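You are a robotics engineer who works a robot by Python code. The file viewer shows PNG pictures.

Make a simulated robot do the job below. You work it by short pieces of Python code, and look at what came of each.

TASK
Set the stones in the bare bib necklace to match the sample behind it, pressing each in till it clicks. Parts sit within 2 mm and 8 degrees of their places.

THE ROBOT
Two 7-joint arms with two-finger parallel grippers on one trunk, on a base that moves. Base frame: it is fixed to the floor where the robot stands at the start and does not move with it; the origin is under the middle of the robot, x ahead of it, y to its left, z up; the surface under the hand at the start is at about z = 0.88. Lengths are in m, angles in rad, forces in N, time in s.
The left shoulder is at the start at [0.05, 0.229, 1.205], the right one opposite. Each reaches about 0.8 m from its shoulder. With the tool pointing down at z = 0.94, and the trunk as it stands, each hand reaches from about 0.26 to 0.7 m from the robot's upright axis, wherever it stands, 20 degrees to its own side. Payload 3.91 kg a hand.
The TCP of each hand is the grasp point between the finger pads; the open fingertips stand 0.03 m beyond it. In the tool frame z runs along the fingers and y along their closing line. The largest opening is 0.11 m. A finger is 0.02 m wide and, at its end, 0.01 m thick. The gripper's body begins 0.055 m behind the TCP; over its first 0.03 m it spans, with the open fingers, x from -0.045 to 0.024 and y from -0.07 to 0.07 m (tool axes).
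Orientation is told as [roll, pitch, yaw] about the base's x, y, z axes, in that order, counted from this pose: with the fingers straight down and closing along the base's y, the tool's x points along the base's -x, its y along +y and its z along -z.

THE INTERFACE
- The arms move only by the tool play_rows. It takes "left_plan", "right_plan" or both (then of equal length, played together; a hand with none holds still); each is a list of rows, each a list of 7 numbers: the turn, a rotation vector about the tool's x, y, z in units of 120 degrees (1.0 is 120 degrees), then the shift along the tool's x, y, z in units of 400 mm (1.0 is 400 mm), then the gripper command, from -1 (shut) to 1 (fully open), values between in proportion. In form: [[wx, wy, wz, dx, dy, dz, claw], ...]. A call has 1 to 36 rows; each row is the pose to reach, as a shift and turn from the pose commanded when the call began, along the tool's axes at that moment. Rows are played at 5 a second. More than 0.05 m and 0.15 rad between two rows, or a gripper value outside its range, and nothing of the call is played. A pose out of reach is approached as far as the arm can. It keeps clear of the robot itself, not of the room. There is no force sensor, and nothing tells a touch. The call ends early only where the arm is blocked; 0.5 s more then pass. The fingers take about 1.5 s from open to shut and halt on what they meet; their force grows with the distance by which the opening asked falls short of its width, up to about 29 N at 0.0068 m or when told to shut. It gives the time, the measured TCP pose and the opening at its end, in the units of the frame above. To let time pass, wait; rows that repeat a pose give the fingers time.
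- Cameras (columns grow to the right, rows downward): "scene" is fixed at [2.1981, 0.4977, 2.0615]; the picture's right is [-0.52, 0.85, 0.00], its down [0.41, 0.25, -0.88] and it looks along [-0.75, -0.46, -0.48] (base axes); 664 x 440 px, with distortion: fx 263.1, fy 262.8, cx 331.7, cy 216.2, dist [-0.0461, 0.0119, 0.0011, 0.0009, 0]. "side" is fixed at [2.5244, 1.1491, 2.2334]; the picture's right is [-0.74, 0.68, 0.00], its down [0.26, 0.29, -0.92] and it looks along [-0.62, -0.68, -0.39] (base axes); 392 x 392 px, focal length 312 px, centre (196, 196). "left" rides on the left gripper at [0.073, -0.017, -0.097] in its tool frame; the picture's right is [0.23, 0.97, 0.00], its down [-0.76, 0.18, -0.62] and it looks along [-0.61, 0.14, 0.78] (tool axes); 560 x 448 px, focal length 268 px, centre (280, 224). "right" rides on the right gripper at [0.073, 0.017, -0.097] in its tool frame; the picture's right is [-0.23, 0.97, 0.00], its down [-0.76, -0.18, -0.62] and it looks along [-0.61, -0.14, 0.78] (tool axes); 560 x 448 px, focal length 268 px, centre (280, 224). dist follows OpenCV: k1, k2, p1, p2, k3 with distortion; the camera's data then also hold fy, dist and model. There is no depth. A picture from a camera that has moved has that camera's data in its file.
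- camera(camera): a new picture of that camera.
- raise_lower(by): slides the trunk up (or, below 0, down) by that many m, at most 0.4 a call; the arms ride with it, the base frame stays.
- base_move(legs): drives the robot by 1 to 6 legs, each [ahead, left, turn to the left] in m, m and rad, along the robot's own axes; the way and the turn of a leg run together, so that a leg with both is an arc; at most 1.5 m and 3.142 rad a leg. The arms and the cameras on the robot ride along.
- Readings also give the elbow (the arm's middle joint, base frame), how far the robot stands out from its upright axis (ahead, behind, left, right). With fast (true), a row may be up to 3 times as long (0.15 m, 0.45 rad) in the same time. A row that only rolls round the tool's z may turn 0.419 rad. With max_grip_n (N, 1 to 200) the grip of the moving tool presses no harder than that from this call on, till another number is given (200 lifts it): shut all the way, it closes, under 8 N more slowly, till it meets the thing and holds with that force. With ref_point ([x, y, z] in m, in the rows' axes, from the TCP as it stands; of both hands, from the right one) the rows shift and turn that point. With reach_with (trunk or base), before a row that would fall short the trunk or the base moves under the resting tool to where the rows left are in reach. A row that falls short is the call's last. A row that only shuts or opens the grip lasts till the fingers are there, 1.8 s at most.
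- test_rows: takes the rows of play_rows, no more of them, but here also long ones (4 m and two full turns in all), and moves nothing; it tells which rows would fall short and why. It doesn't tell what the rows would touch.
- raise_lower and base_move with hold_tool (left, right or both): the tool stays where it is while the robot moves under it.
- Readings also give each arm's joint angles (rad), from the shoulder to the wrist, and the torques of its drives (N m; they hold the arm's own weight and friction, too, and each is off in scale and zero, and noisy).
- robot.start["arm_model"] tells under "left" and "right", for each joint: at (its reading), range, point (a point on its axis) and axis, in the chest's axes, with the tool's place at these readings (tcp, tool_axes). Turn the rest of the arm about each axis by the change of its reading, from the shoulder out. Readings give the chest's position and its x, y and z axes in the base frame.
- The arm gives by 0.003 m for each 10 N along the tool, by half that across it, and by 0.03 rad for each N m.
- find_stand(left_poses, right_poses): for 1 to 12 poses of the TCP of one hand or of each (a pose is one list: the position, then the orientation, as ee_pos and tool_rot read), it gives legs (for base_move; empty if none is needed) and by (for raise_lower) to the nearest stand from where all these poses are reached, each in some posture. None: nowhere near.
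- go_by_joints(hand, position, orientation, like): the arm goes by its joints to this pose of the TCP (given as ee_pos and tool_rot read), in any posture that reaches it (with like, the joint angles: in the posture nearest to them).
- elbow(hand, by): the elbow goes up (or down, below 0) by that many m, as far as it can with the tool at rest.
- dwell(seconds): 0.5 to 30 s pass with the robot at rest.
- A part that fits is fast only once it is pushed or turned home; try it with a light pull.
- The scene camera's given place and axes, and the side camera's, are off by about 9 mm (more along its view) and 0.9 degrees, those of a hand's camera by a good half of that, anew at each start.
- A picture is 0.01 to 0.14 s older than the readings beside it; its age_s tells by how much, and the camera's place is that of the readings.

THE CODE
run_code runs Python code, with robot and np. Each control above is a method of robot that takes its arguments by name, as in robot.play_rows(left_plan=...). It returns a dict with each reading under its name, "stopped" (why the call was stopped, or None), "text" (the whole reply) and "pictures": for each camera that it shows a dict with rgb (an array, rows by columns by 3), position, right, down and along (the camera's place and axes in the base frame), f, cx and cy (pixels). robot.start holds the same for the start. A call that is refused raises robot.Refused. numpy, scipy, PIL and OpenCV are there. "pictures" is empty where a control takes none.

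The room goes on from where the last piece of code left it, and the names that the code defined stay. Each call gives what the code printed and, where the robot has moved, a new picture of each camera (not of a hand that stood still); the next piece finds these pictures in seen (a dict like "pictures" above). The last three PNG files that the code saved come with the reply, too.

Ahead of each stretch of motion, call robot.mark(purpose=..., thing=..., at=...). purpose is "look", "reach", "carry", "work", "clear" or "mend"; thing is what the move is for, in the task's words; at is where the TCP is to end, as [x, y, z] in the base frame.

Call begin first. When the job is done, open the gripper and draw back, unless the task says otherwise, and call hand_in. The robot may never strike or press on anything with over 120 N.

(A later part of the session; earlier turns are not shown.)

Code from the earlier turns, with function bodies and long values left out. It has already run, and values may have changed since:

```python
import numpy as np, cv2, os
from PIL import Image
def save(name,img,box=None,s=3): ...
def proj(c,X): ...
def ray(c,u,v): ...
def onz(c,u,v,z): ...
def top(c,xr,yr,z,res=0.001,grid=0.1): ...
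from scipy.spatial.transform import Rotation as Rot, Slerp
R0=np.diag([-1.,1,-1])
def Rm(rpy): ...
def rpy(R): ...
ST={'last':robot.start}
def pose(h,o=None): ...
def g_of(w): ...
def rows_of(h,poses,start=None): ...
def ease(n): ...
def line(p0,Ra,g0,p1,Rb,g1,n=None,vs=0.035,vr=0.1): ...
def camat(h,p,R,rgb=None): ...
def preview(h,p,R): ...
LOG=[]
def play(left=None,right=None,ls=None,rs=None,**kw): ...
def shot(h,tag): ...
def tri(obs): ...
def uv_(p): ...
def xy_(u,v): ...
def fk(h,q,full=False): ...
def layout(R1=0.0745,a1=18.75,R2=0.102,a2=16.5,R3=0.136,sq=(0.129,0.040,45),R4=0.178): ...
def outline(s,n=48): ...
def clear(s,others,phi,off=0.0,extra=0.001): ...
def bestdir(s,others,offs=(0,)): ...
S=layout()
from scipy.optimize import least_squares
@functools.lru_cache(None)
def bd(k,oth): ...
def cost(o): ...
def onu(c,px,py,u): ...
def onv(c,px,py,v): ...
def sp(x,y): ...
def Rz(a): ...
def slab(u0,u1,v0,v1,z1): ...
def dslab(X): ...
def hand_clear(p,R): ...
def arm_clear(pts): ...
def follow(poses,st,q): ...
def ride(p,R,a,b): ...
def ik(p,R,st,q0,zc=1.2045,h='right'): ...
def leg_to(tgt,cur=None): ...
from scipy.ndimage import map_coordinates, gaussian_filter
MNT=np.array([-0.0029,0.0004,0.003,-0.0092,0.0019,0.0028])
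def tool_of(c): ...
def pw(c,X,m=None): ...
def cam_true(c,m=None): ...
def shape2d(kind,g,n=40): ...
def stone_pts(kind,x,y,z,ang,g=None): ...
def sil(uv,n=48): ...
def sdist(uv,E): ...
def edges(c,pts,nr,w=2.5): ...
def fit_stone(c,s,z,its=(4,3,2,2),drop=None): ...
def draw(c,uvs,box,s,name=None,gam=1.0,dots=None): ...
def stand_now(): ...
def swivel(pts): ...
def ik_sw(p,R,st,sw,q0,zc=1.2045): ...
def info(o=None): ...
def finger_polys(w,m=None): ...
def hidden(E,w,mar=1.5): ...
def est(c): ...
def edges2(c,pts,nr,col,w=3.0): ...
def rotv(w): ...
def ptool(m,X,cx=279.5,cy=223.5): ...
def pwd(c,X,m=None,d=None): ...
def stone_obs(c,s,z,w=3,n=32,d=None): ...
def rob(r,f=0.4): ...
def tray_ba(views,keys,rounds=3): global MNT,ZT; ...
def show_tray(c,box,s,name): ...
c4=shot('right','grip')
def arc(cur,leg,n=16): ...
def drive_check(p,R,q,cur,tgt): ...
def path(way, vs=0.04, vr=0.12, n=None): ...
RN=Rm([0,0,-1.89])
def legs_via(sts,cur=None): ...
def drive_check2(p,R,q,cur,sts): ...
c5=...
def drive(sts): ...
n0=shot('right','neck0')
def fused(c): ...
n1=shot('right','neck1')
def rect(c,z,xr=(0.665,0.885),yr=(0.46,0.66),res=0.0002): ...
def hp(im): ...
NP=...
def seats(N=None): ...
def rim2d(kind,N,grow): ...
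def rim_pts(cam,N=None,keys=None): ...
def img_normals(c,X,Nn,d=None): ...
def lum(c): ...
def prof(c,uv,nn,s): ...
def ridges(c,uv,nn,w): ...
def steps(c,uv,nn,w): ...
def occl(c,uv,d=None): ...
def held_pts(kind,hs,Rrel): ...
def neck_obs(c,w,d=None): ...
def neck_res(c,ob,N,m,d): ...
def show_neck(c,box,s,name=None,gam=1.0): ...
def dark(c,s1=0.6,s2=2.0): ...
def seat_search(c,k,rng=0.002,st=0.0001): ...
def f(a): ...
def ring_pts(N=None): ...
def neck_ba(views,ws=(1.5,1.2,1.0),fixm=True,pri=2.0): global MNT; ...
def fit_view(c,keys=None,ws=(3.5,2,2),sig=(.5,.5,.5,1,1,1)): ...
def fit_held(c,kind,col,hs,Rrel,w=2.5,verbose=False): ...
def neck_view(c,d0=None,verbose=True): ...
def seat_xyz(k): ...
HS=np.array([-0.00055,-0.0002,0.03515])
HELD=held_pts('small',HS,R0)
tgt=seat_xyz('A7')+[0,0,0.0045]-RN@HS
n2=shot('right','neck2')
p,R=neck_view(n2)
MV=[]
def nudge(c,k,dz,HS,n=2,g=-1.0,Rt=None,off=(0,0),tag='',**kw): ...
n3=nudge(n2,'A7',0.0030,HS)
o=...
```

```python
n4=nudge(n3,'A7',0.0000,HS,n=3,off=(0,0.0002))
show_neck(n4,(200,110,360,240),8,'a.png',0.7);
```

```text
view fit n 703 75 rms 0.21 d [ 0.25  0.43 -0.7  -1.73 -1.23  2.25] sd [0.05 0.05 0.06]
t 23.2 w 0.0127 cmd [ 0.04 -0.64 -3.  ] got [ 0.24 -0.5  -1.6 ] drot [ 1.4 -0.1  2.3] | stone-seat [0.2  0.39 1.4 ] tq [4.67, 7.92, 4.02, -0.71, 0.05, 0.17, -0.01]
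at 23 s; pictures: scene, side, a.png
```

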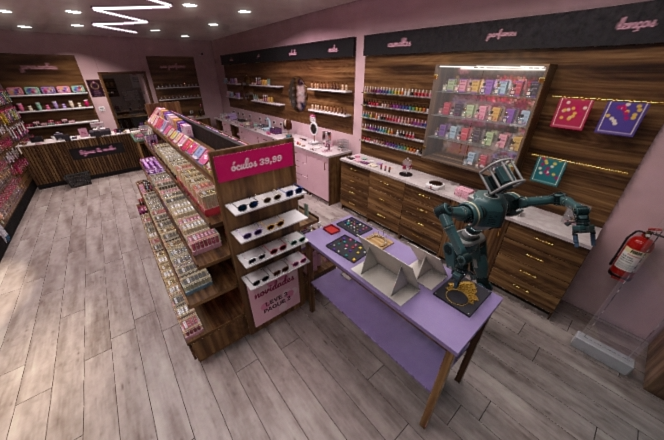

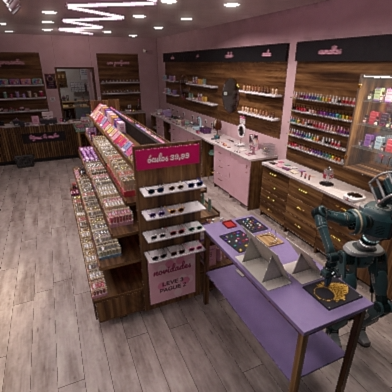

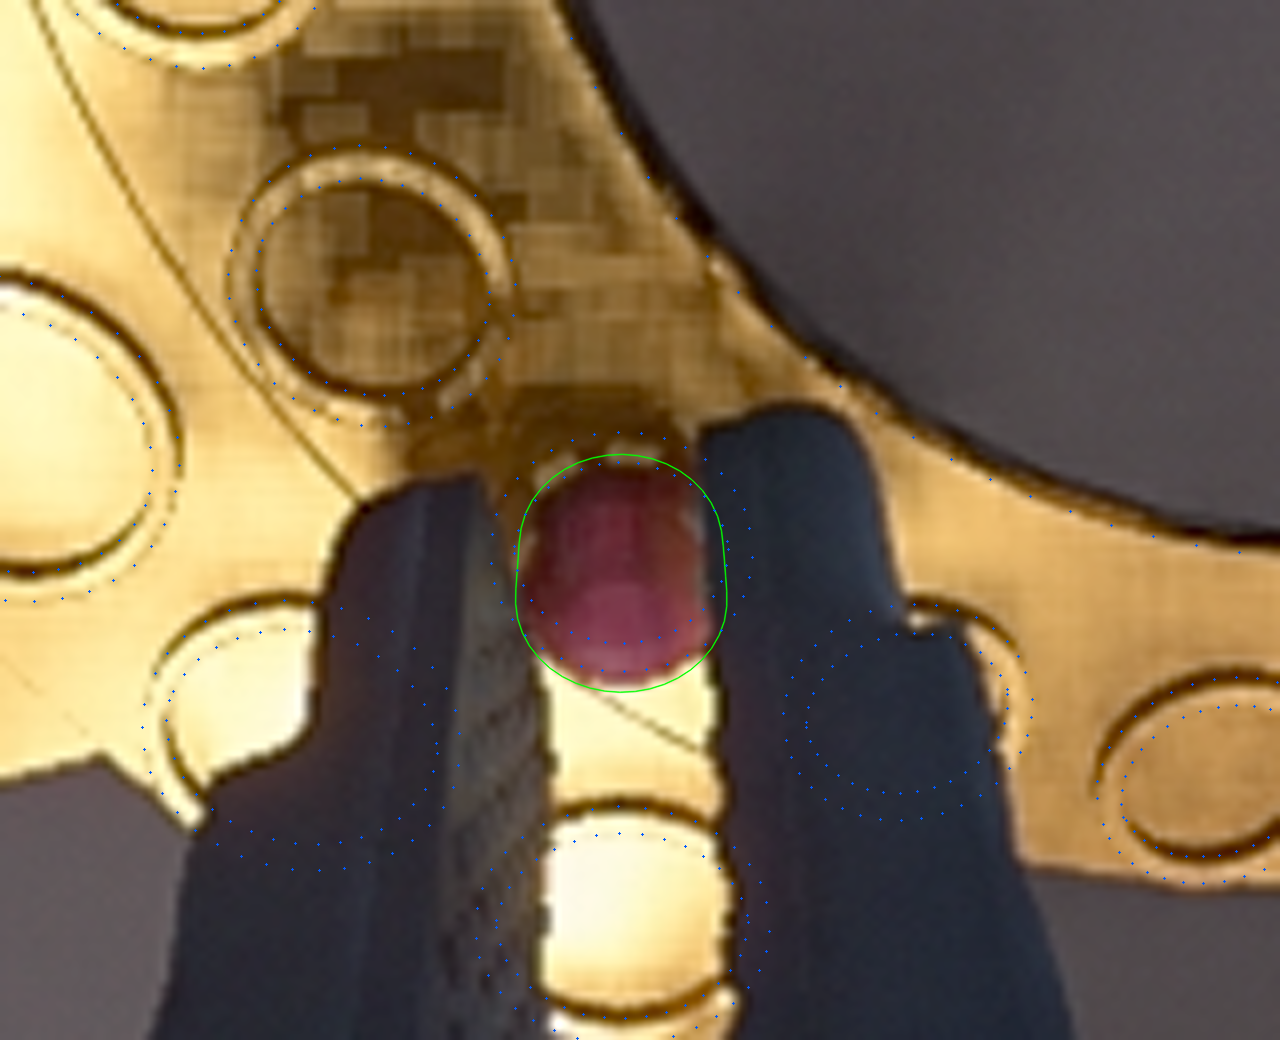

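```python
def force(tq,tq0,q=None,st=None):
    q=ST['last']['right_joint angles'] if q is None else q; st=stand_now() if st is None else st
    pp,RR,pts,axs=fk('right',q,True); J=np.cross(axs,pp+RR[:,2]*0.033-pts)@Rz(st[2]).T
    return -np.linalg.lstsq(J,np.array(tq)-tq0,rcond=None)[0]
tq0=np.array([6.12,9.14,6.0,-2.1,-0.11,-0.07,0]); print(force(ST['last']['right_joint torques'],tq0).round(1))
robot.mark(purpose='work',thing='small pink stone',at=[0.7872,0.5296,0.9296])
p,R=est(n4); zoff=((p+R@HS-seat_xyz('A7')))
n5=nudge(n4,'A7',zoff[2]-0.004,HS,n=3,off=zoff[:2]); print(force(ST['last']['right_joint torques'],tq0).round(1))
show_neck(n5,(200,110,360,240),8,'a.png',0.7);
```

```text
[2.6 1.6 3. ]
view fit n 701 75 rms 0.21 d [ 0.13  0.39 -0.56 -1.93 -2.48  1.76] sd [0.05 0.05 0.06]
t 23.9 w 0.0127 cmd [ 0.  0. -4.] got [-0.06  0.06 -0.18] drot [-0.7  0.   0.8] | stone-seat [0.15 0.42 1.22] tq [3.23, 6.17, 3.52, -2.39, -0.26, -0.22, 0.02]
[-2.8 -0.1 12.7]
at 24 s; pictures: scene, side, a.png
```

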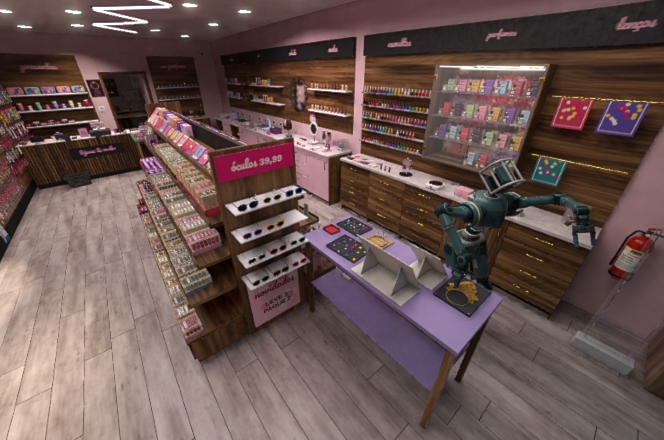

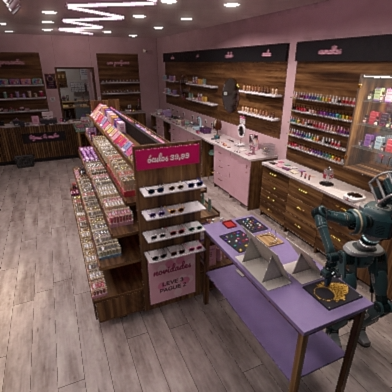

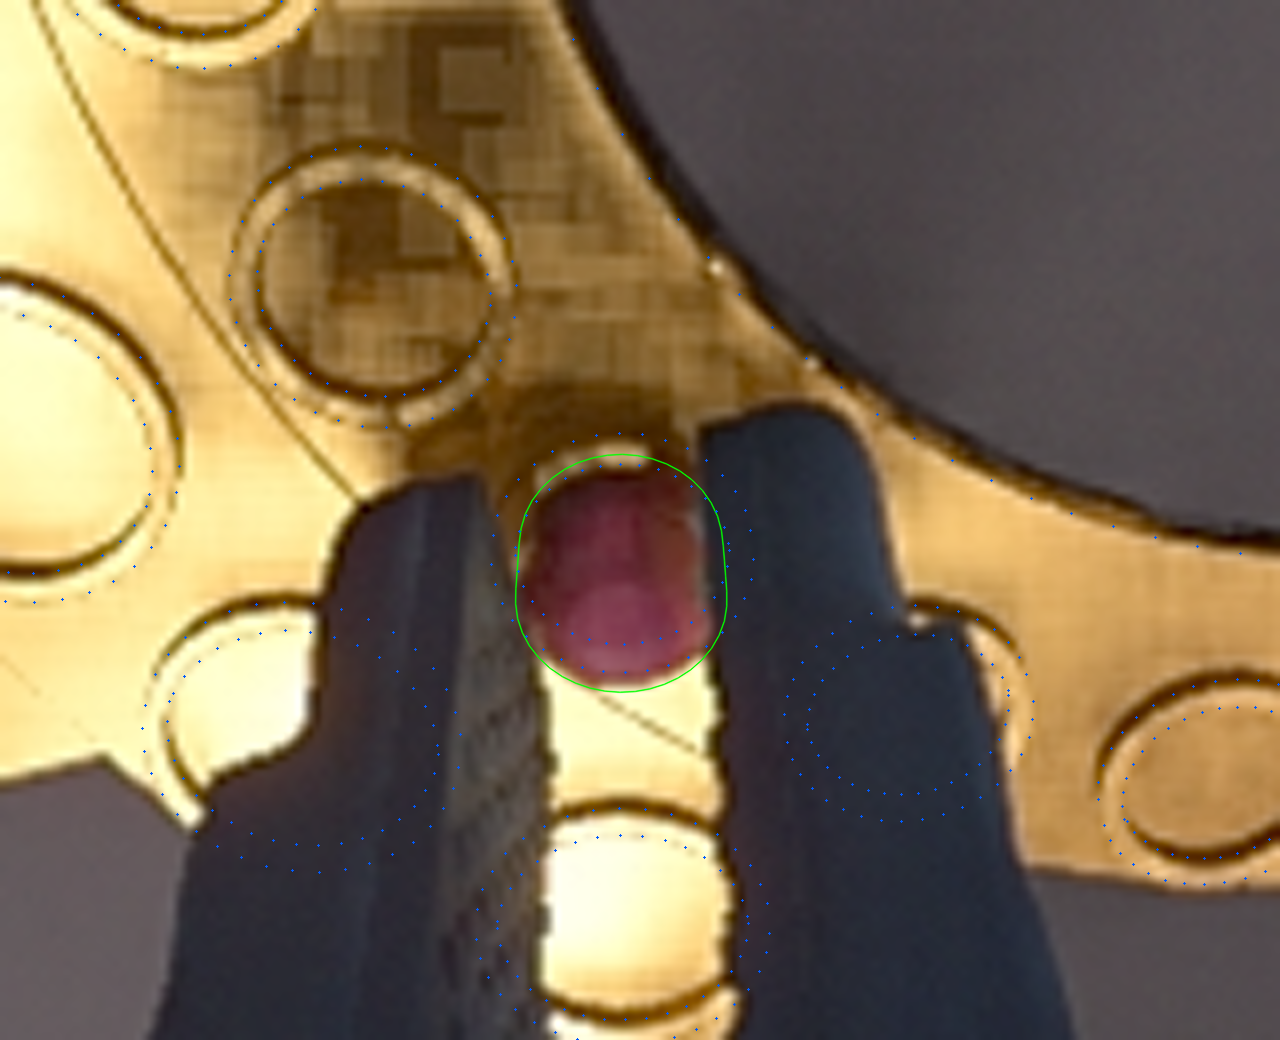

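```python
p,R=est(n5); zoff=((p+R@HS-seat_xyz('A7')))
n6=nudge(n5,'A7',zoff[2]-0.0035,HS,n=3,off=zoff[:2],max_grip_n=200); print(force(ST['last']['right_joint torques'],tq0).round(1))
def strip(cs,box=(250,150,305,205),s=8,name='a.png',gam=0.7):
    Image.fromarray(np.hstack([draw(c,[],box,s,None,gam) for c in cs])).save(name)
strip([n3,n4,n5,n6])
```

```text
view fit n 694 77 rms 0.22 d [-0.36  0.04 -0.05 -1.35 -0.66  4.41] sd [0.05 0.05 0.06]
t 24.6 w 0.0125 cmd [ 0.   0.  -3.5] got [-0.13 -0.03 -0.59] drot [ 1.3 -4.8  1.4] | stone-seat [0.19 0.44 0.62] tq [1.57, 4.72, 2.2, -0.99, -0.14, -0.3, 0.02]
[-0.9 -0.1 17.2]
at 25 s; pictures: scene, side, a.png
```

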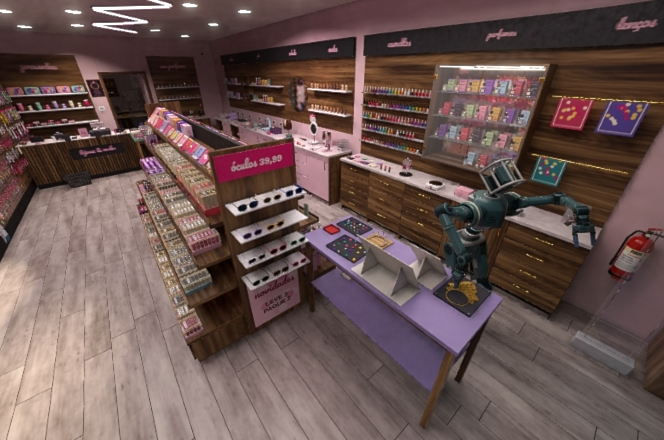

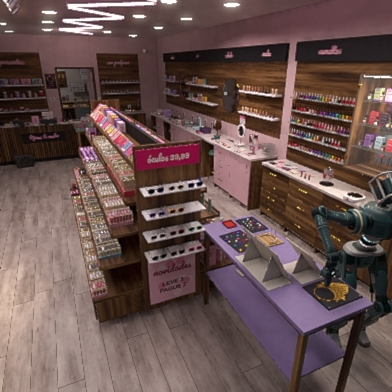

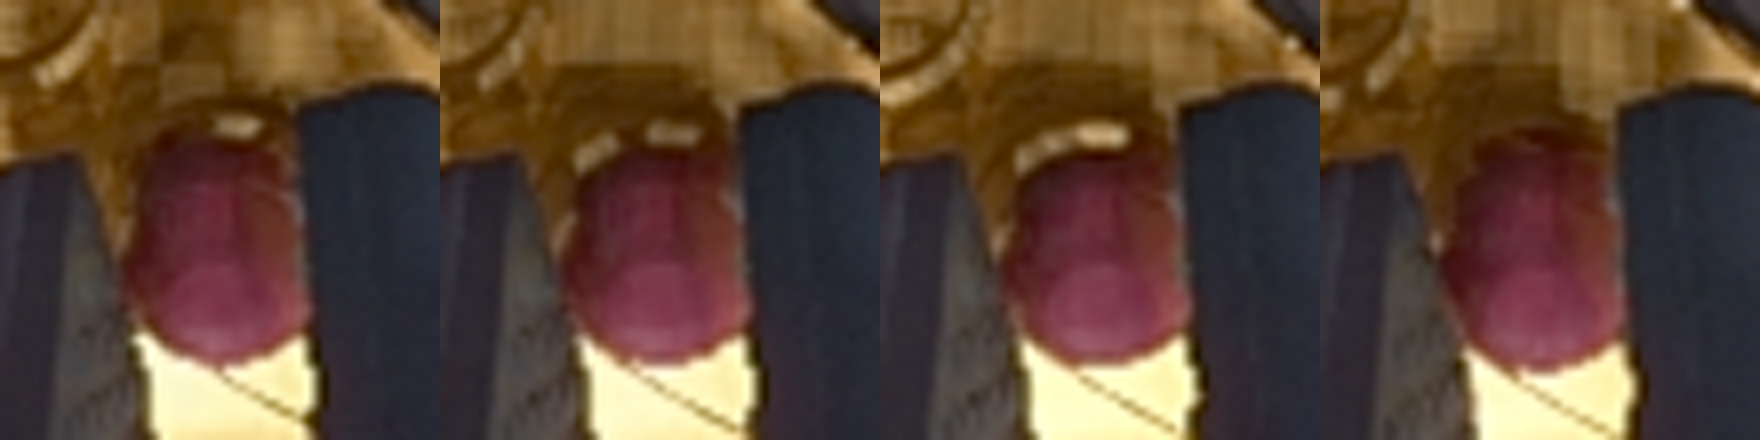

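```python
p,R=est(n6)
o=play(right=line(p,R,-1,p+[0,0,0.007],R,-1,n=2),rs=(p,R)); info(); print(force(o['right_joint torques'],tq0).round(1))
n7=shot('right','eased'); n7['w']=o['right_grip_width']; n7['held']=HELD; p,R=neck_view(n7); print(((p+R@HS-seat_xyz('A7'))*1000).round(2))
o=play(right=[(p+[0,0,dz],R,-1) for dz in(0,0.001,0.003,0.006,0.012,0.02,0.028)],rs=(p,R),max_grip_n=2); info()
n8=shot('right','pulled'); n8['w']=o['right_grip_width']; n8['set']=['A7']; p,R=neck_view(n8)
show_neck(n8,(200,90,360,220),8,'a.png',0.7); save('b.png',n8['rgb'],(240,120,320,200),10)
```

```text
t 25.2 tcp [0.7873, 0.5291, 0.9292] rot [0.0, 0.004, -1.883] w 0.0125 q [-0.29, 1.997, -0.382, 1.817, -1.239, 0.834, -0.222] elb [0.6573, 0.3427, 1.3176] sw 46 st [0.18  0.562 0.941] zc 1.2047
[-0.5  2.5  0.7]
view fit n 699 76 rms 0.22 d [ 0.93 -0.52 -0.23 -1.73 -3.59  2.29] sd [0.05 0.05 0.06]
[0.25 0.45 0.3 ]
t 27.1 tcp [0.7874, 0.5294, 0.9566] rot [-0.001, 0.004, -1.881] w 0.0134 q [-0.195, 2.044, -0.431, 1.838, -1.183, 0.873, -0.251] elb [0.6463, 0.3408, 1.3353] sw 46 st [0.18  0.562 0.941] zc 1.2049
view fit n 341 23 rms 0.34 d [-0.29  1.97 -2.4  -1.2  -1.44 -2.49] sd [0.1  0.1  0.13]
at 27 s; pictures: scene, right, side, a.png, b.png
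```

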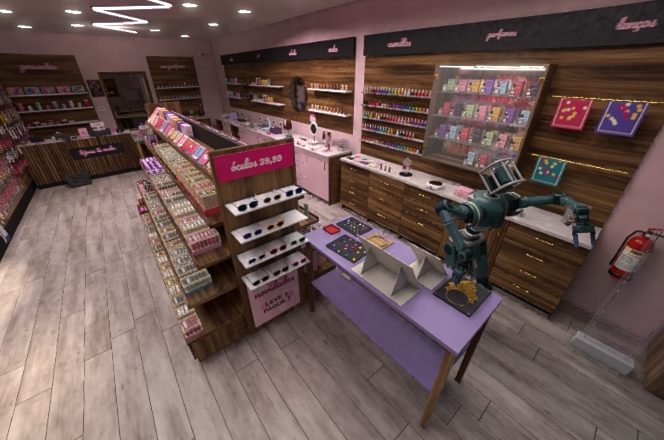

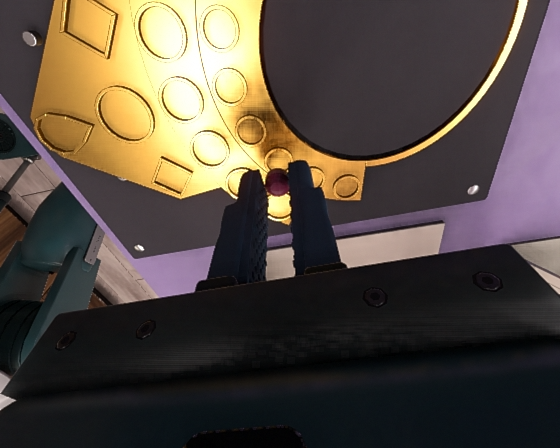

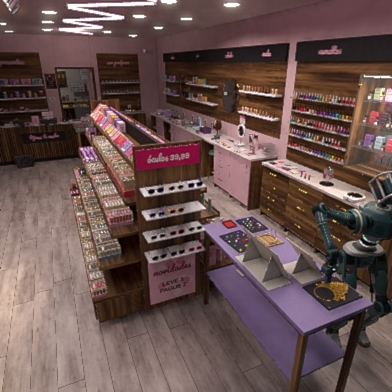

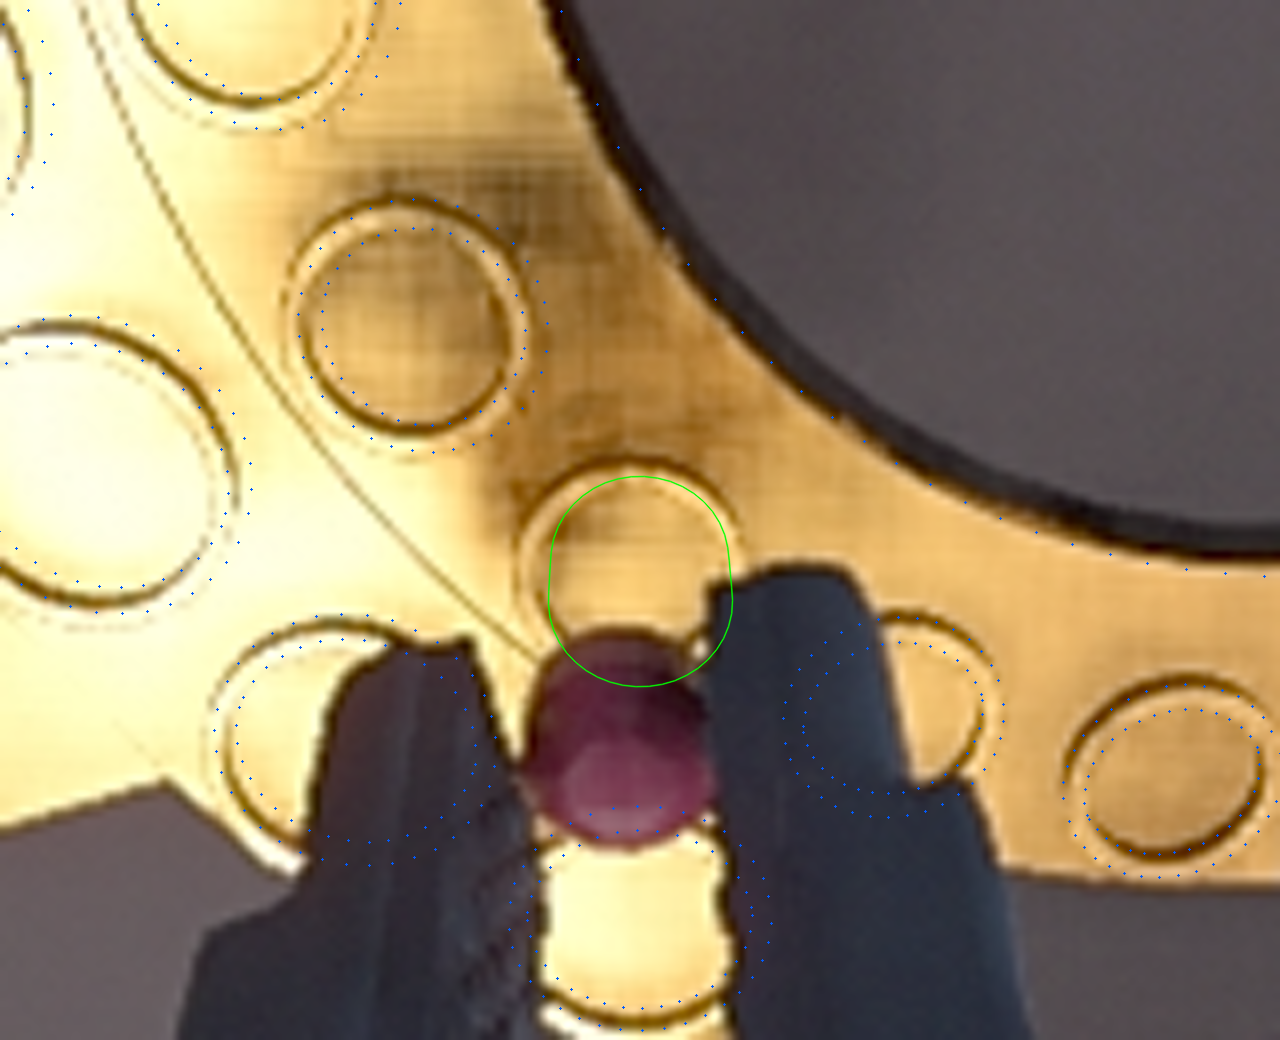

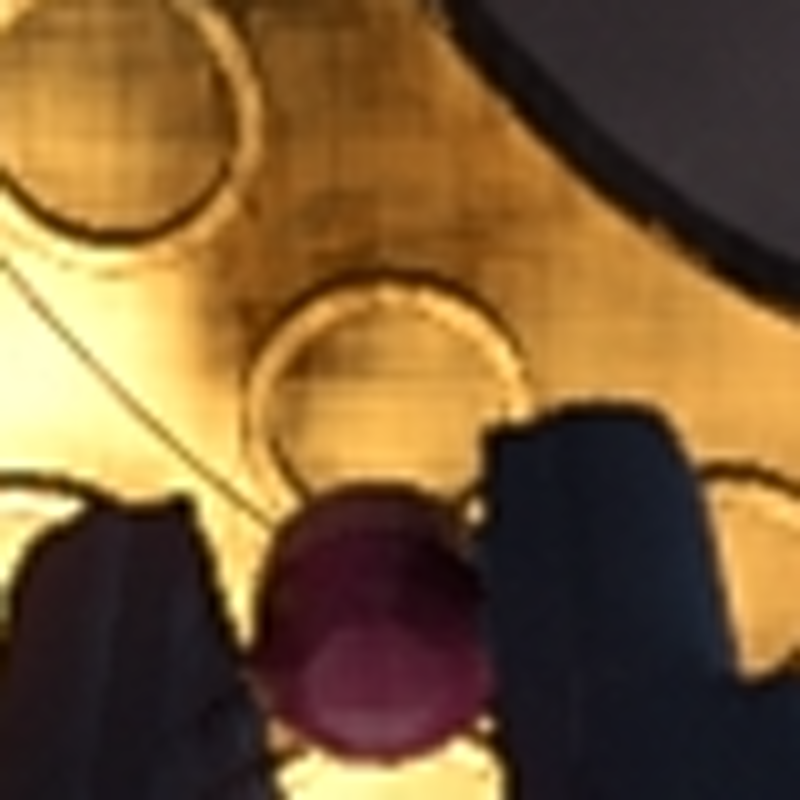

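```python
n9=shot('right','after'); n9['w']=n8['w']; n9['held']=HELD; n9['set']=[]
a=draw(n1,[],(0,0,560,290),3,None,0.7); b=draw(n9,[],(0,0,560,290),3,None,0.7)
Image.fromarray(a).save('a.png'); Image.fromarray(b).save('b.png')
print(np.abs(n9['rgb'].astype(float)-n8['rgb']).mean(), tool_of(n9)[0], tool_of(n1)[0])
Image.fromarray(np.hstack([rect(n1,0.8945,(0.665,0.94),(0.46,0.66),0.00025),rect(n9,0.8945,(0.665,0.94),(0.46,0.66),0.00025)])).save('c.png')
```

```text
1.6679182610544219 [0.78697774 0.5295294  0.9576985 ] [0.78630664 0.53132815 0.95878831]
at 27 s; pictures: a.png, b.png, c.png
```

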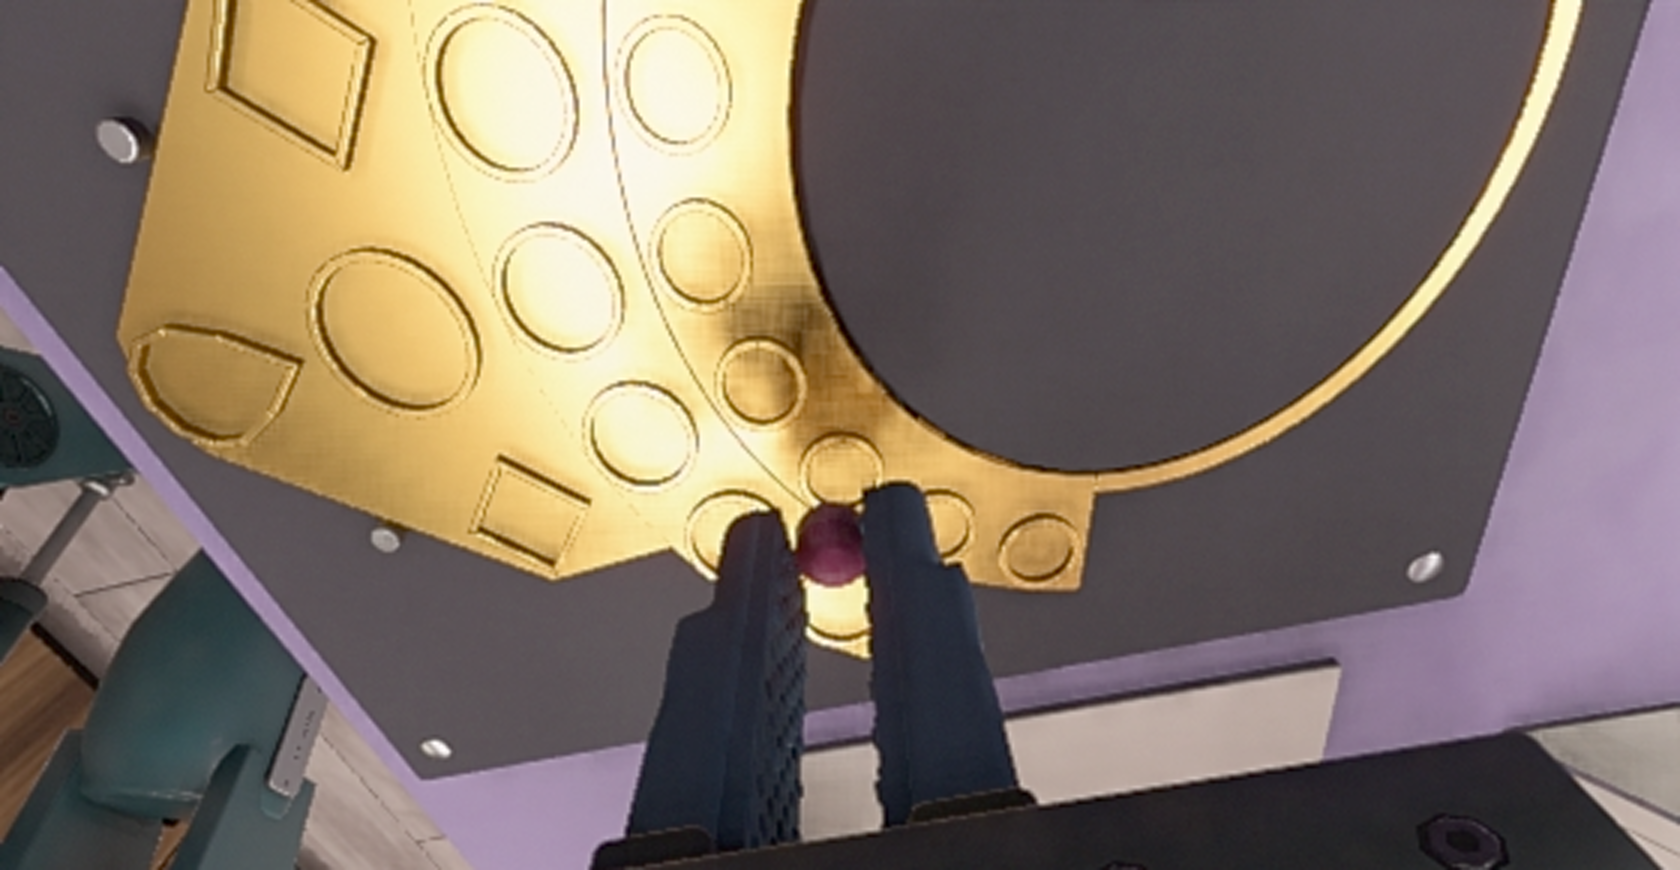

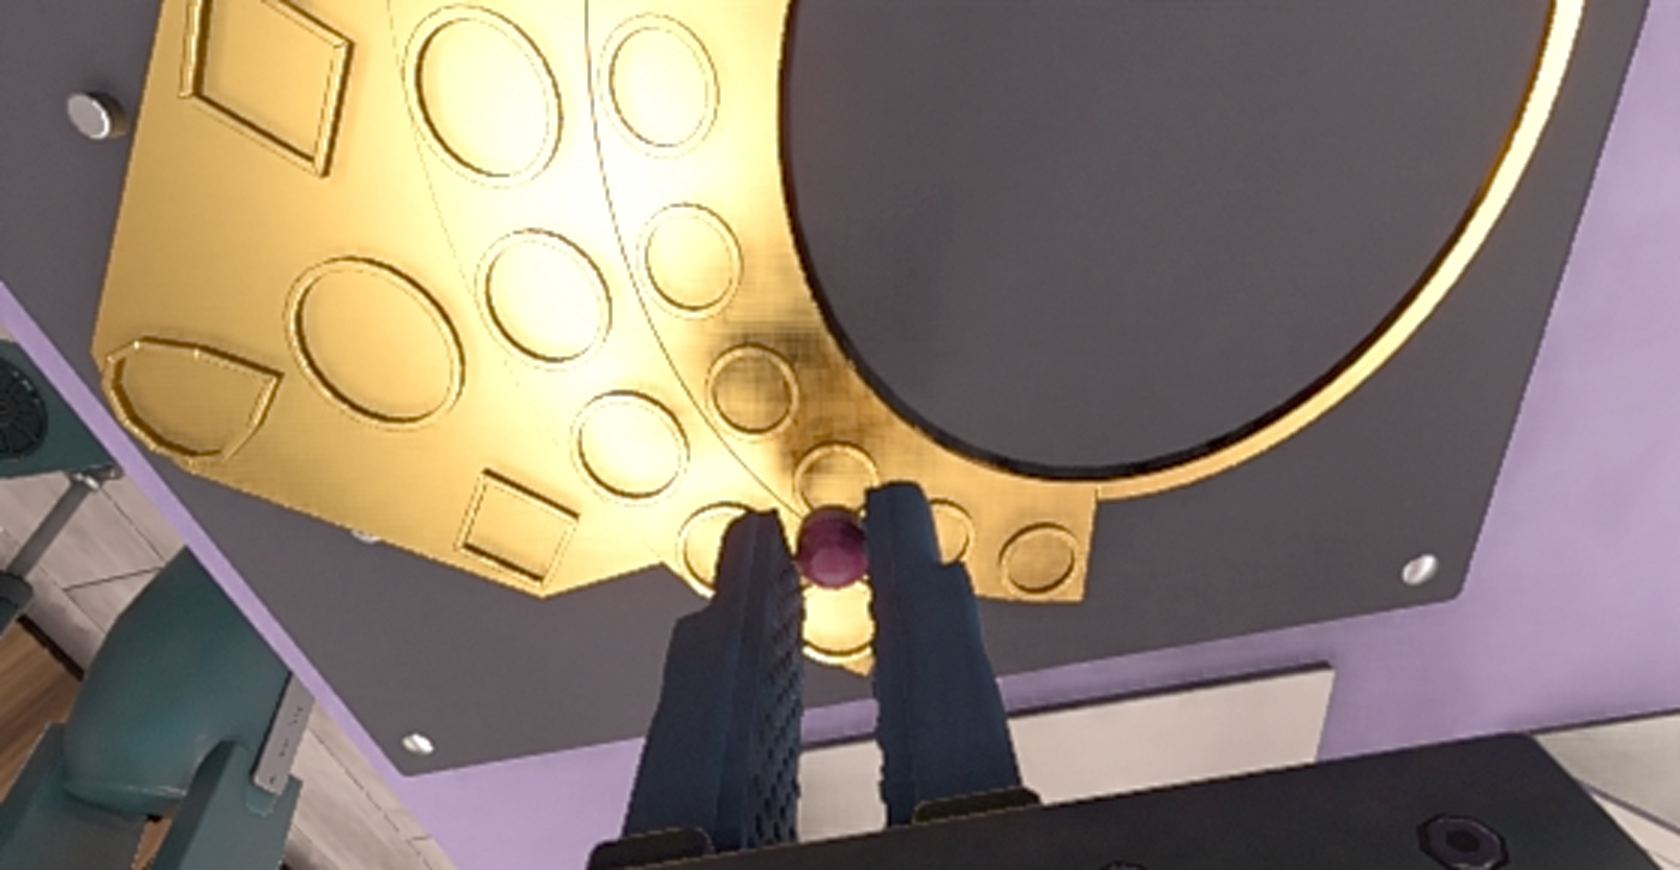

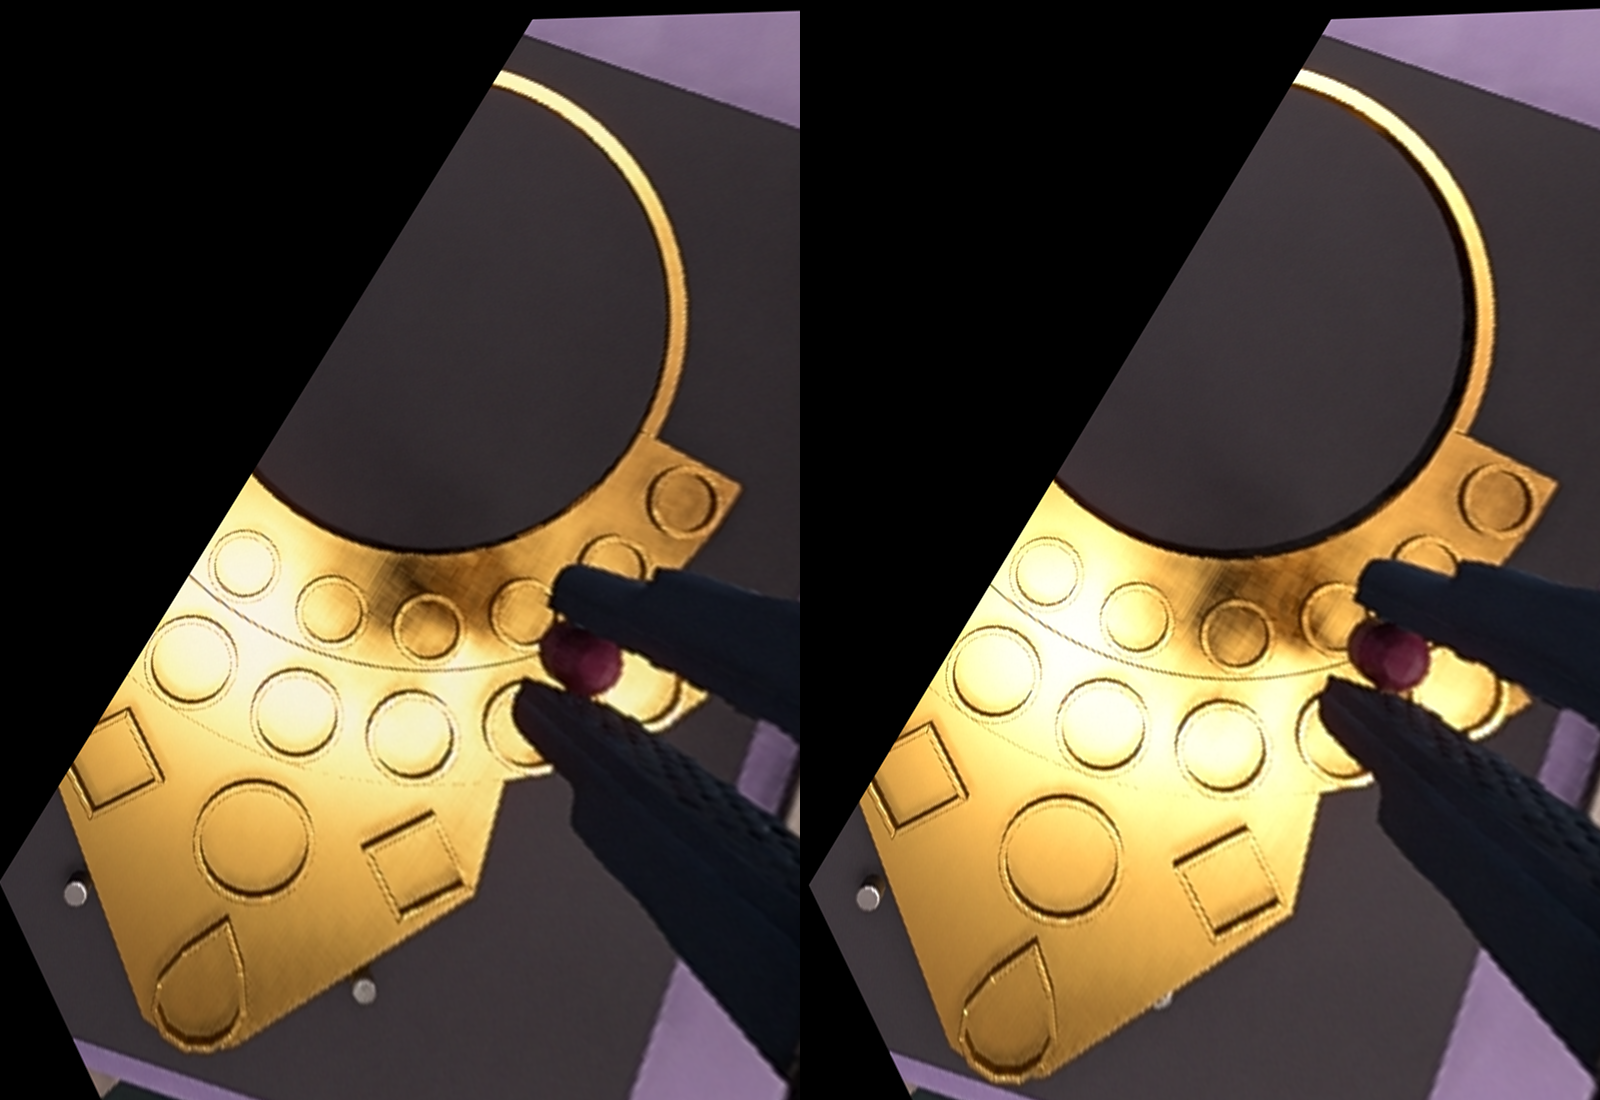

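```python
def rotv(w):
    th=np.linalg.norm(w); K=np.array([[0,-w[2],w[1]],[w[2],0,-w[0]],[-w[1],w[0],0]])
    return np.eye(3)+K+0.5*K@K if th<1e-4 else np.eye(3)+np.sin(th)/th*K+(1-np.cos(th))/th**2*K@K
man=dict(A4=(658,85),A5=(691,260),A6=(752,388),A7=(835,482),A9=(1038,558),B3=(485,95),B4=(543,298),B5=(630,447),C2=(374,341),C3=(519,528))
se=seats(); X=np.array([np.r_[se[k][0],NP['z']-0.0006] for k in man]); U=(np.array(list(man.values()))+0.5)/3-0.5
r=least_squares(lambda a:np.r_[(pwd(n9,X,None,a*1e-3)-U).ravel(),a/[5,5,5,30,30,30]],np.zeros(6)); d=r.x*1e-3; print(r.x.round(1),abs(r.fun).max())
for w in(2,1.5,1.2,1.0):
    ob=neck_obs(n9,w,d); r=least_squares(lambda a:np.r_[rob(neck_res(n9,ob,NP,MNT,a*1e-3)/0.6),a/[10,10,10,50,50,50]],d*1e3); d=r.x*1e-3
n9['d']=d; print(r.x.round(2),len(ob[1][1]),len(ob[2][0]),np.sqrt(np.mean(r.fun**2))*0.6)
show_neck(n9,(0,0,560,230),3.2,'a.png')
# true tool pose of this view from the pad's screws and pins, seen in the earlier view
def blob(c,u,v,rad=8):
    L=lum(c); y,x=np.mgrid[int(v)-rad:int(v)+rad+1,int(u)-rad:int(u)+rad+1]; w=(L[y,x]>95)*1.0; return np.array([(w*x).sum(),(w*y).sum()])/w.sum()
FM=[]
for a,b,z in(((1425/3,566/3),(1419/3,568/3),0.8915),((436/3,748/3),(418/3,744/3),0.8915),((120/3,141/3),(89/3,116/3),0.896)):
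    ua=blob(n1,*a,10); ub=blob(n9,*b,10); ct=cam_true(n1); ct['position']=ct['position']+n1['d'][:3]; FM.append((onz(ct,*ua,z),ub))
r=least_squares(lambda a:np.r_[(pwd(n9,np.array([f[0] for f in FM]),None,a*1e-3)-np.array([f[1] for f in FM])).ravel()/0.3,a/[.7,.7,.7,1.5,1.5,1.5]],np.zeros(6)); dw=r.x*1e-3; print('world d',r.x.round(2))
pn,Rn=est(n9); pw_,Rw=n9['tp']+dw[:3],rotv(dw[3:])@n9['tR']
def n2w(X): return (np.asarray(X)-pn)@Rn@Rw.T+pw_
print('rot',(Rot.from_matrix(Rw@Rn.T).as_rotvec()*1e3).round(1))
for k in('A1','B1','C1','D','C3','B7','A9','A7','A5'): X=seat_xyz(k); print(k,((n2w(X)-X)*1e3).round(1))
X=np.r_[NP['cx']+0.06,NP['cy']-0.02,0.8945]; print('ring top',((n2w(X)-X)*1e3).round(1))
print('pin R',tri([(cam_true(n0),597/3.5+100-0.36,516/3.5-0.36),(cam_true(n1),385/3-0.33,540/3-0.33)]),'pin L',tri([(cam_true(n0),527/3.5+100-0.36,265/3.5-0.36),(cam_true(n1),120/3-0.33,141/3-0.33)]))
print('screw',tri([(cam_true(n0),1294/3.5+100-0.36,530/3.5-0.36),(cam_true(n1),1425/3-0.33,566/3-0.33)]))
```

```text
[ -0.7   0.8  -3.3  -4.5 -11.3 -13.3] 0.9903809277111293
[ -1.25   0.27  -4.6   12.1  -23.08 -18.45] 710 82 0.16752523748038523
world d [ 0.17 -1.32 -1.04 -0.8  -0.94 -0.29]
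rot [-12.9  22.1  18.1]
A1 [-1.7 -1.   0.6]
B1 [-2.1 -1.8  1.3]
C1 [-1.7 -3.   3.1]
D [-1.3 -4.   4.6]
C3 [-0.3 -3.5  4.6]
B7 [ 0.7 -2.6  4.3]
A9 [ 0.8 -1.8  3.5]
A7 [ 0.1 -2.3  3.6]
A5 [-0.7 -2.3  2.9]
ring top [0.  0.1 0.5]
pin R (array([0.69278112, 0.56898888, 0.89506631]), [array([0. , 0.2]), array([-0.1, -0.3])]) pin L (array([0.71676832, 0.64116278, 0.89407277]), [array([-0. ,  0.1]), array([-0. , -0.2])])
screw (array([0.88666933, 0.44246237, 0.89969719]), [array([ 0.3, -0.1]), array([-0.6,  0.1])])
at 27 s; pictures: a.png
```

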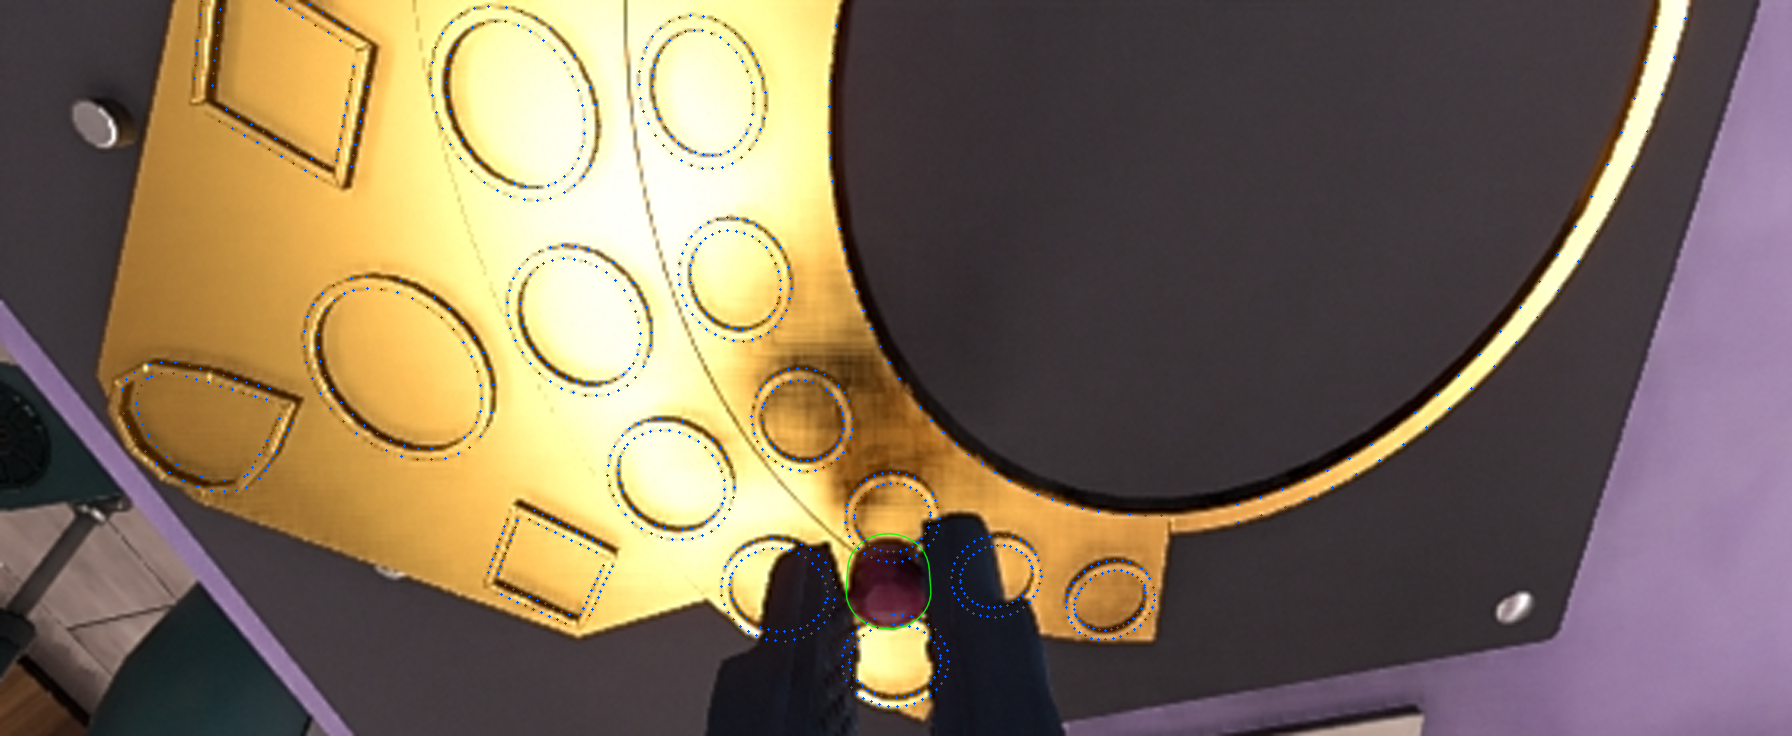

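```python
def chroma_prof(c,u0=275,u1=280):
    s=np.arange(160,202,0.1); U,V=np.meshgrid(np.arange(u0,u1+0.1,0.5),s); F=c['rgb'].astype(float)
    return s,np.stack([map_coordinates(F[...,k],[V,U],order=3) for k in range(3)],-1).mean(1)
for nm,c in dict(c4=c4,c5=c5,n1=n1,n2=n2,n3=n3,n4=n4,n5=n5,n6=n6,n7=n7,n9=n9).items():
    s_,V=chroma_prof(c); L=V@[0.3,0.59,0.11]; g=abs(np.gradient(gaussian_filter(L,3))); m=(s_>192)&(s_<199); w=np.maximum(g*m-0.6*(g*m).max(),0)
    ratio=(V[:,2]-V[:,1])/(V.sum(1)+20); m2=(s_<175); 
    print(nm,'far edge %.2f'%((w*s_).sum()/w.sum()),'pink from %.1f'%s_[np.argmax((ratio>0.03)&m2)], '' if nm in('c4','c5','n9') else ((est(c)[0]+est(c)[1]@HS-seat_xyz('A7'))*1000).round(2))
Image.fromarray(np.vstack([np.hstack([draw(c,[],(255,155,300,202),10,None,0.55) for c in cs]) for cs in((c5,n1,n3,n4),(n5,n6,n7,n9))])).save('a.png')
# inner and outer wall heights from the width of the dark bands
save('b.png',n5['rgb'],(0,60,190,215),9)
```

```text
c4 far edge 195.71 pink from 165.3 
c5 far edge 195.69 pink from 165.2 
n1 far edge 195.35 pink from 169.8 [-1.01  1.96 28.77]
n2 far edge 195.39 pink from 174.7 [ 0.42 -1.06  4.72]
n3 far edge 195.38 pink from 173.6 [-0.04  0.84  3.  ]
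n4 far edge 195.32 pink from 173.7 [0.2  0.39 1.4 ]
n5 far edge 195.34 pink from 172.9 [0.15 0.42 1.22]
n6 far edge 196.20 pink from 174.4 [0.19 0.44 0.62]
n7 far edge 196.34 pink from 160.0 [0.25 0.45 0.3 ]
n9 far edge 196.01 pink from 172.1
at 27 s; pictures: a.png, b.png
```

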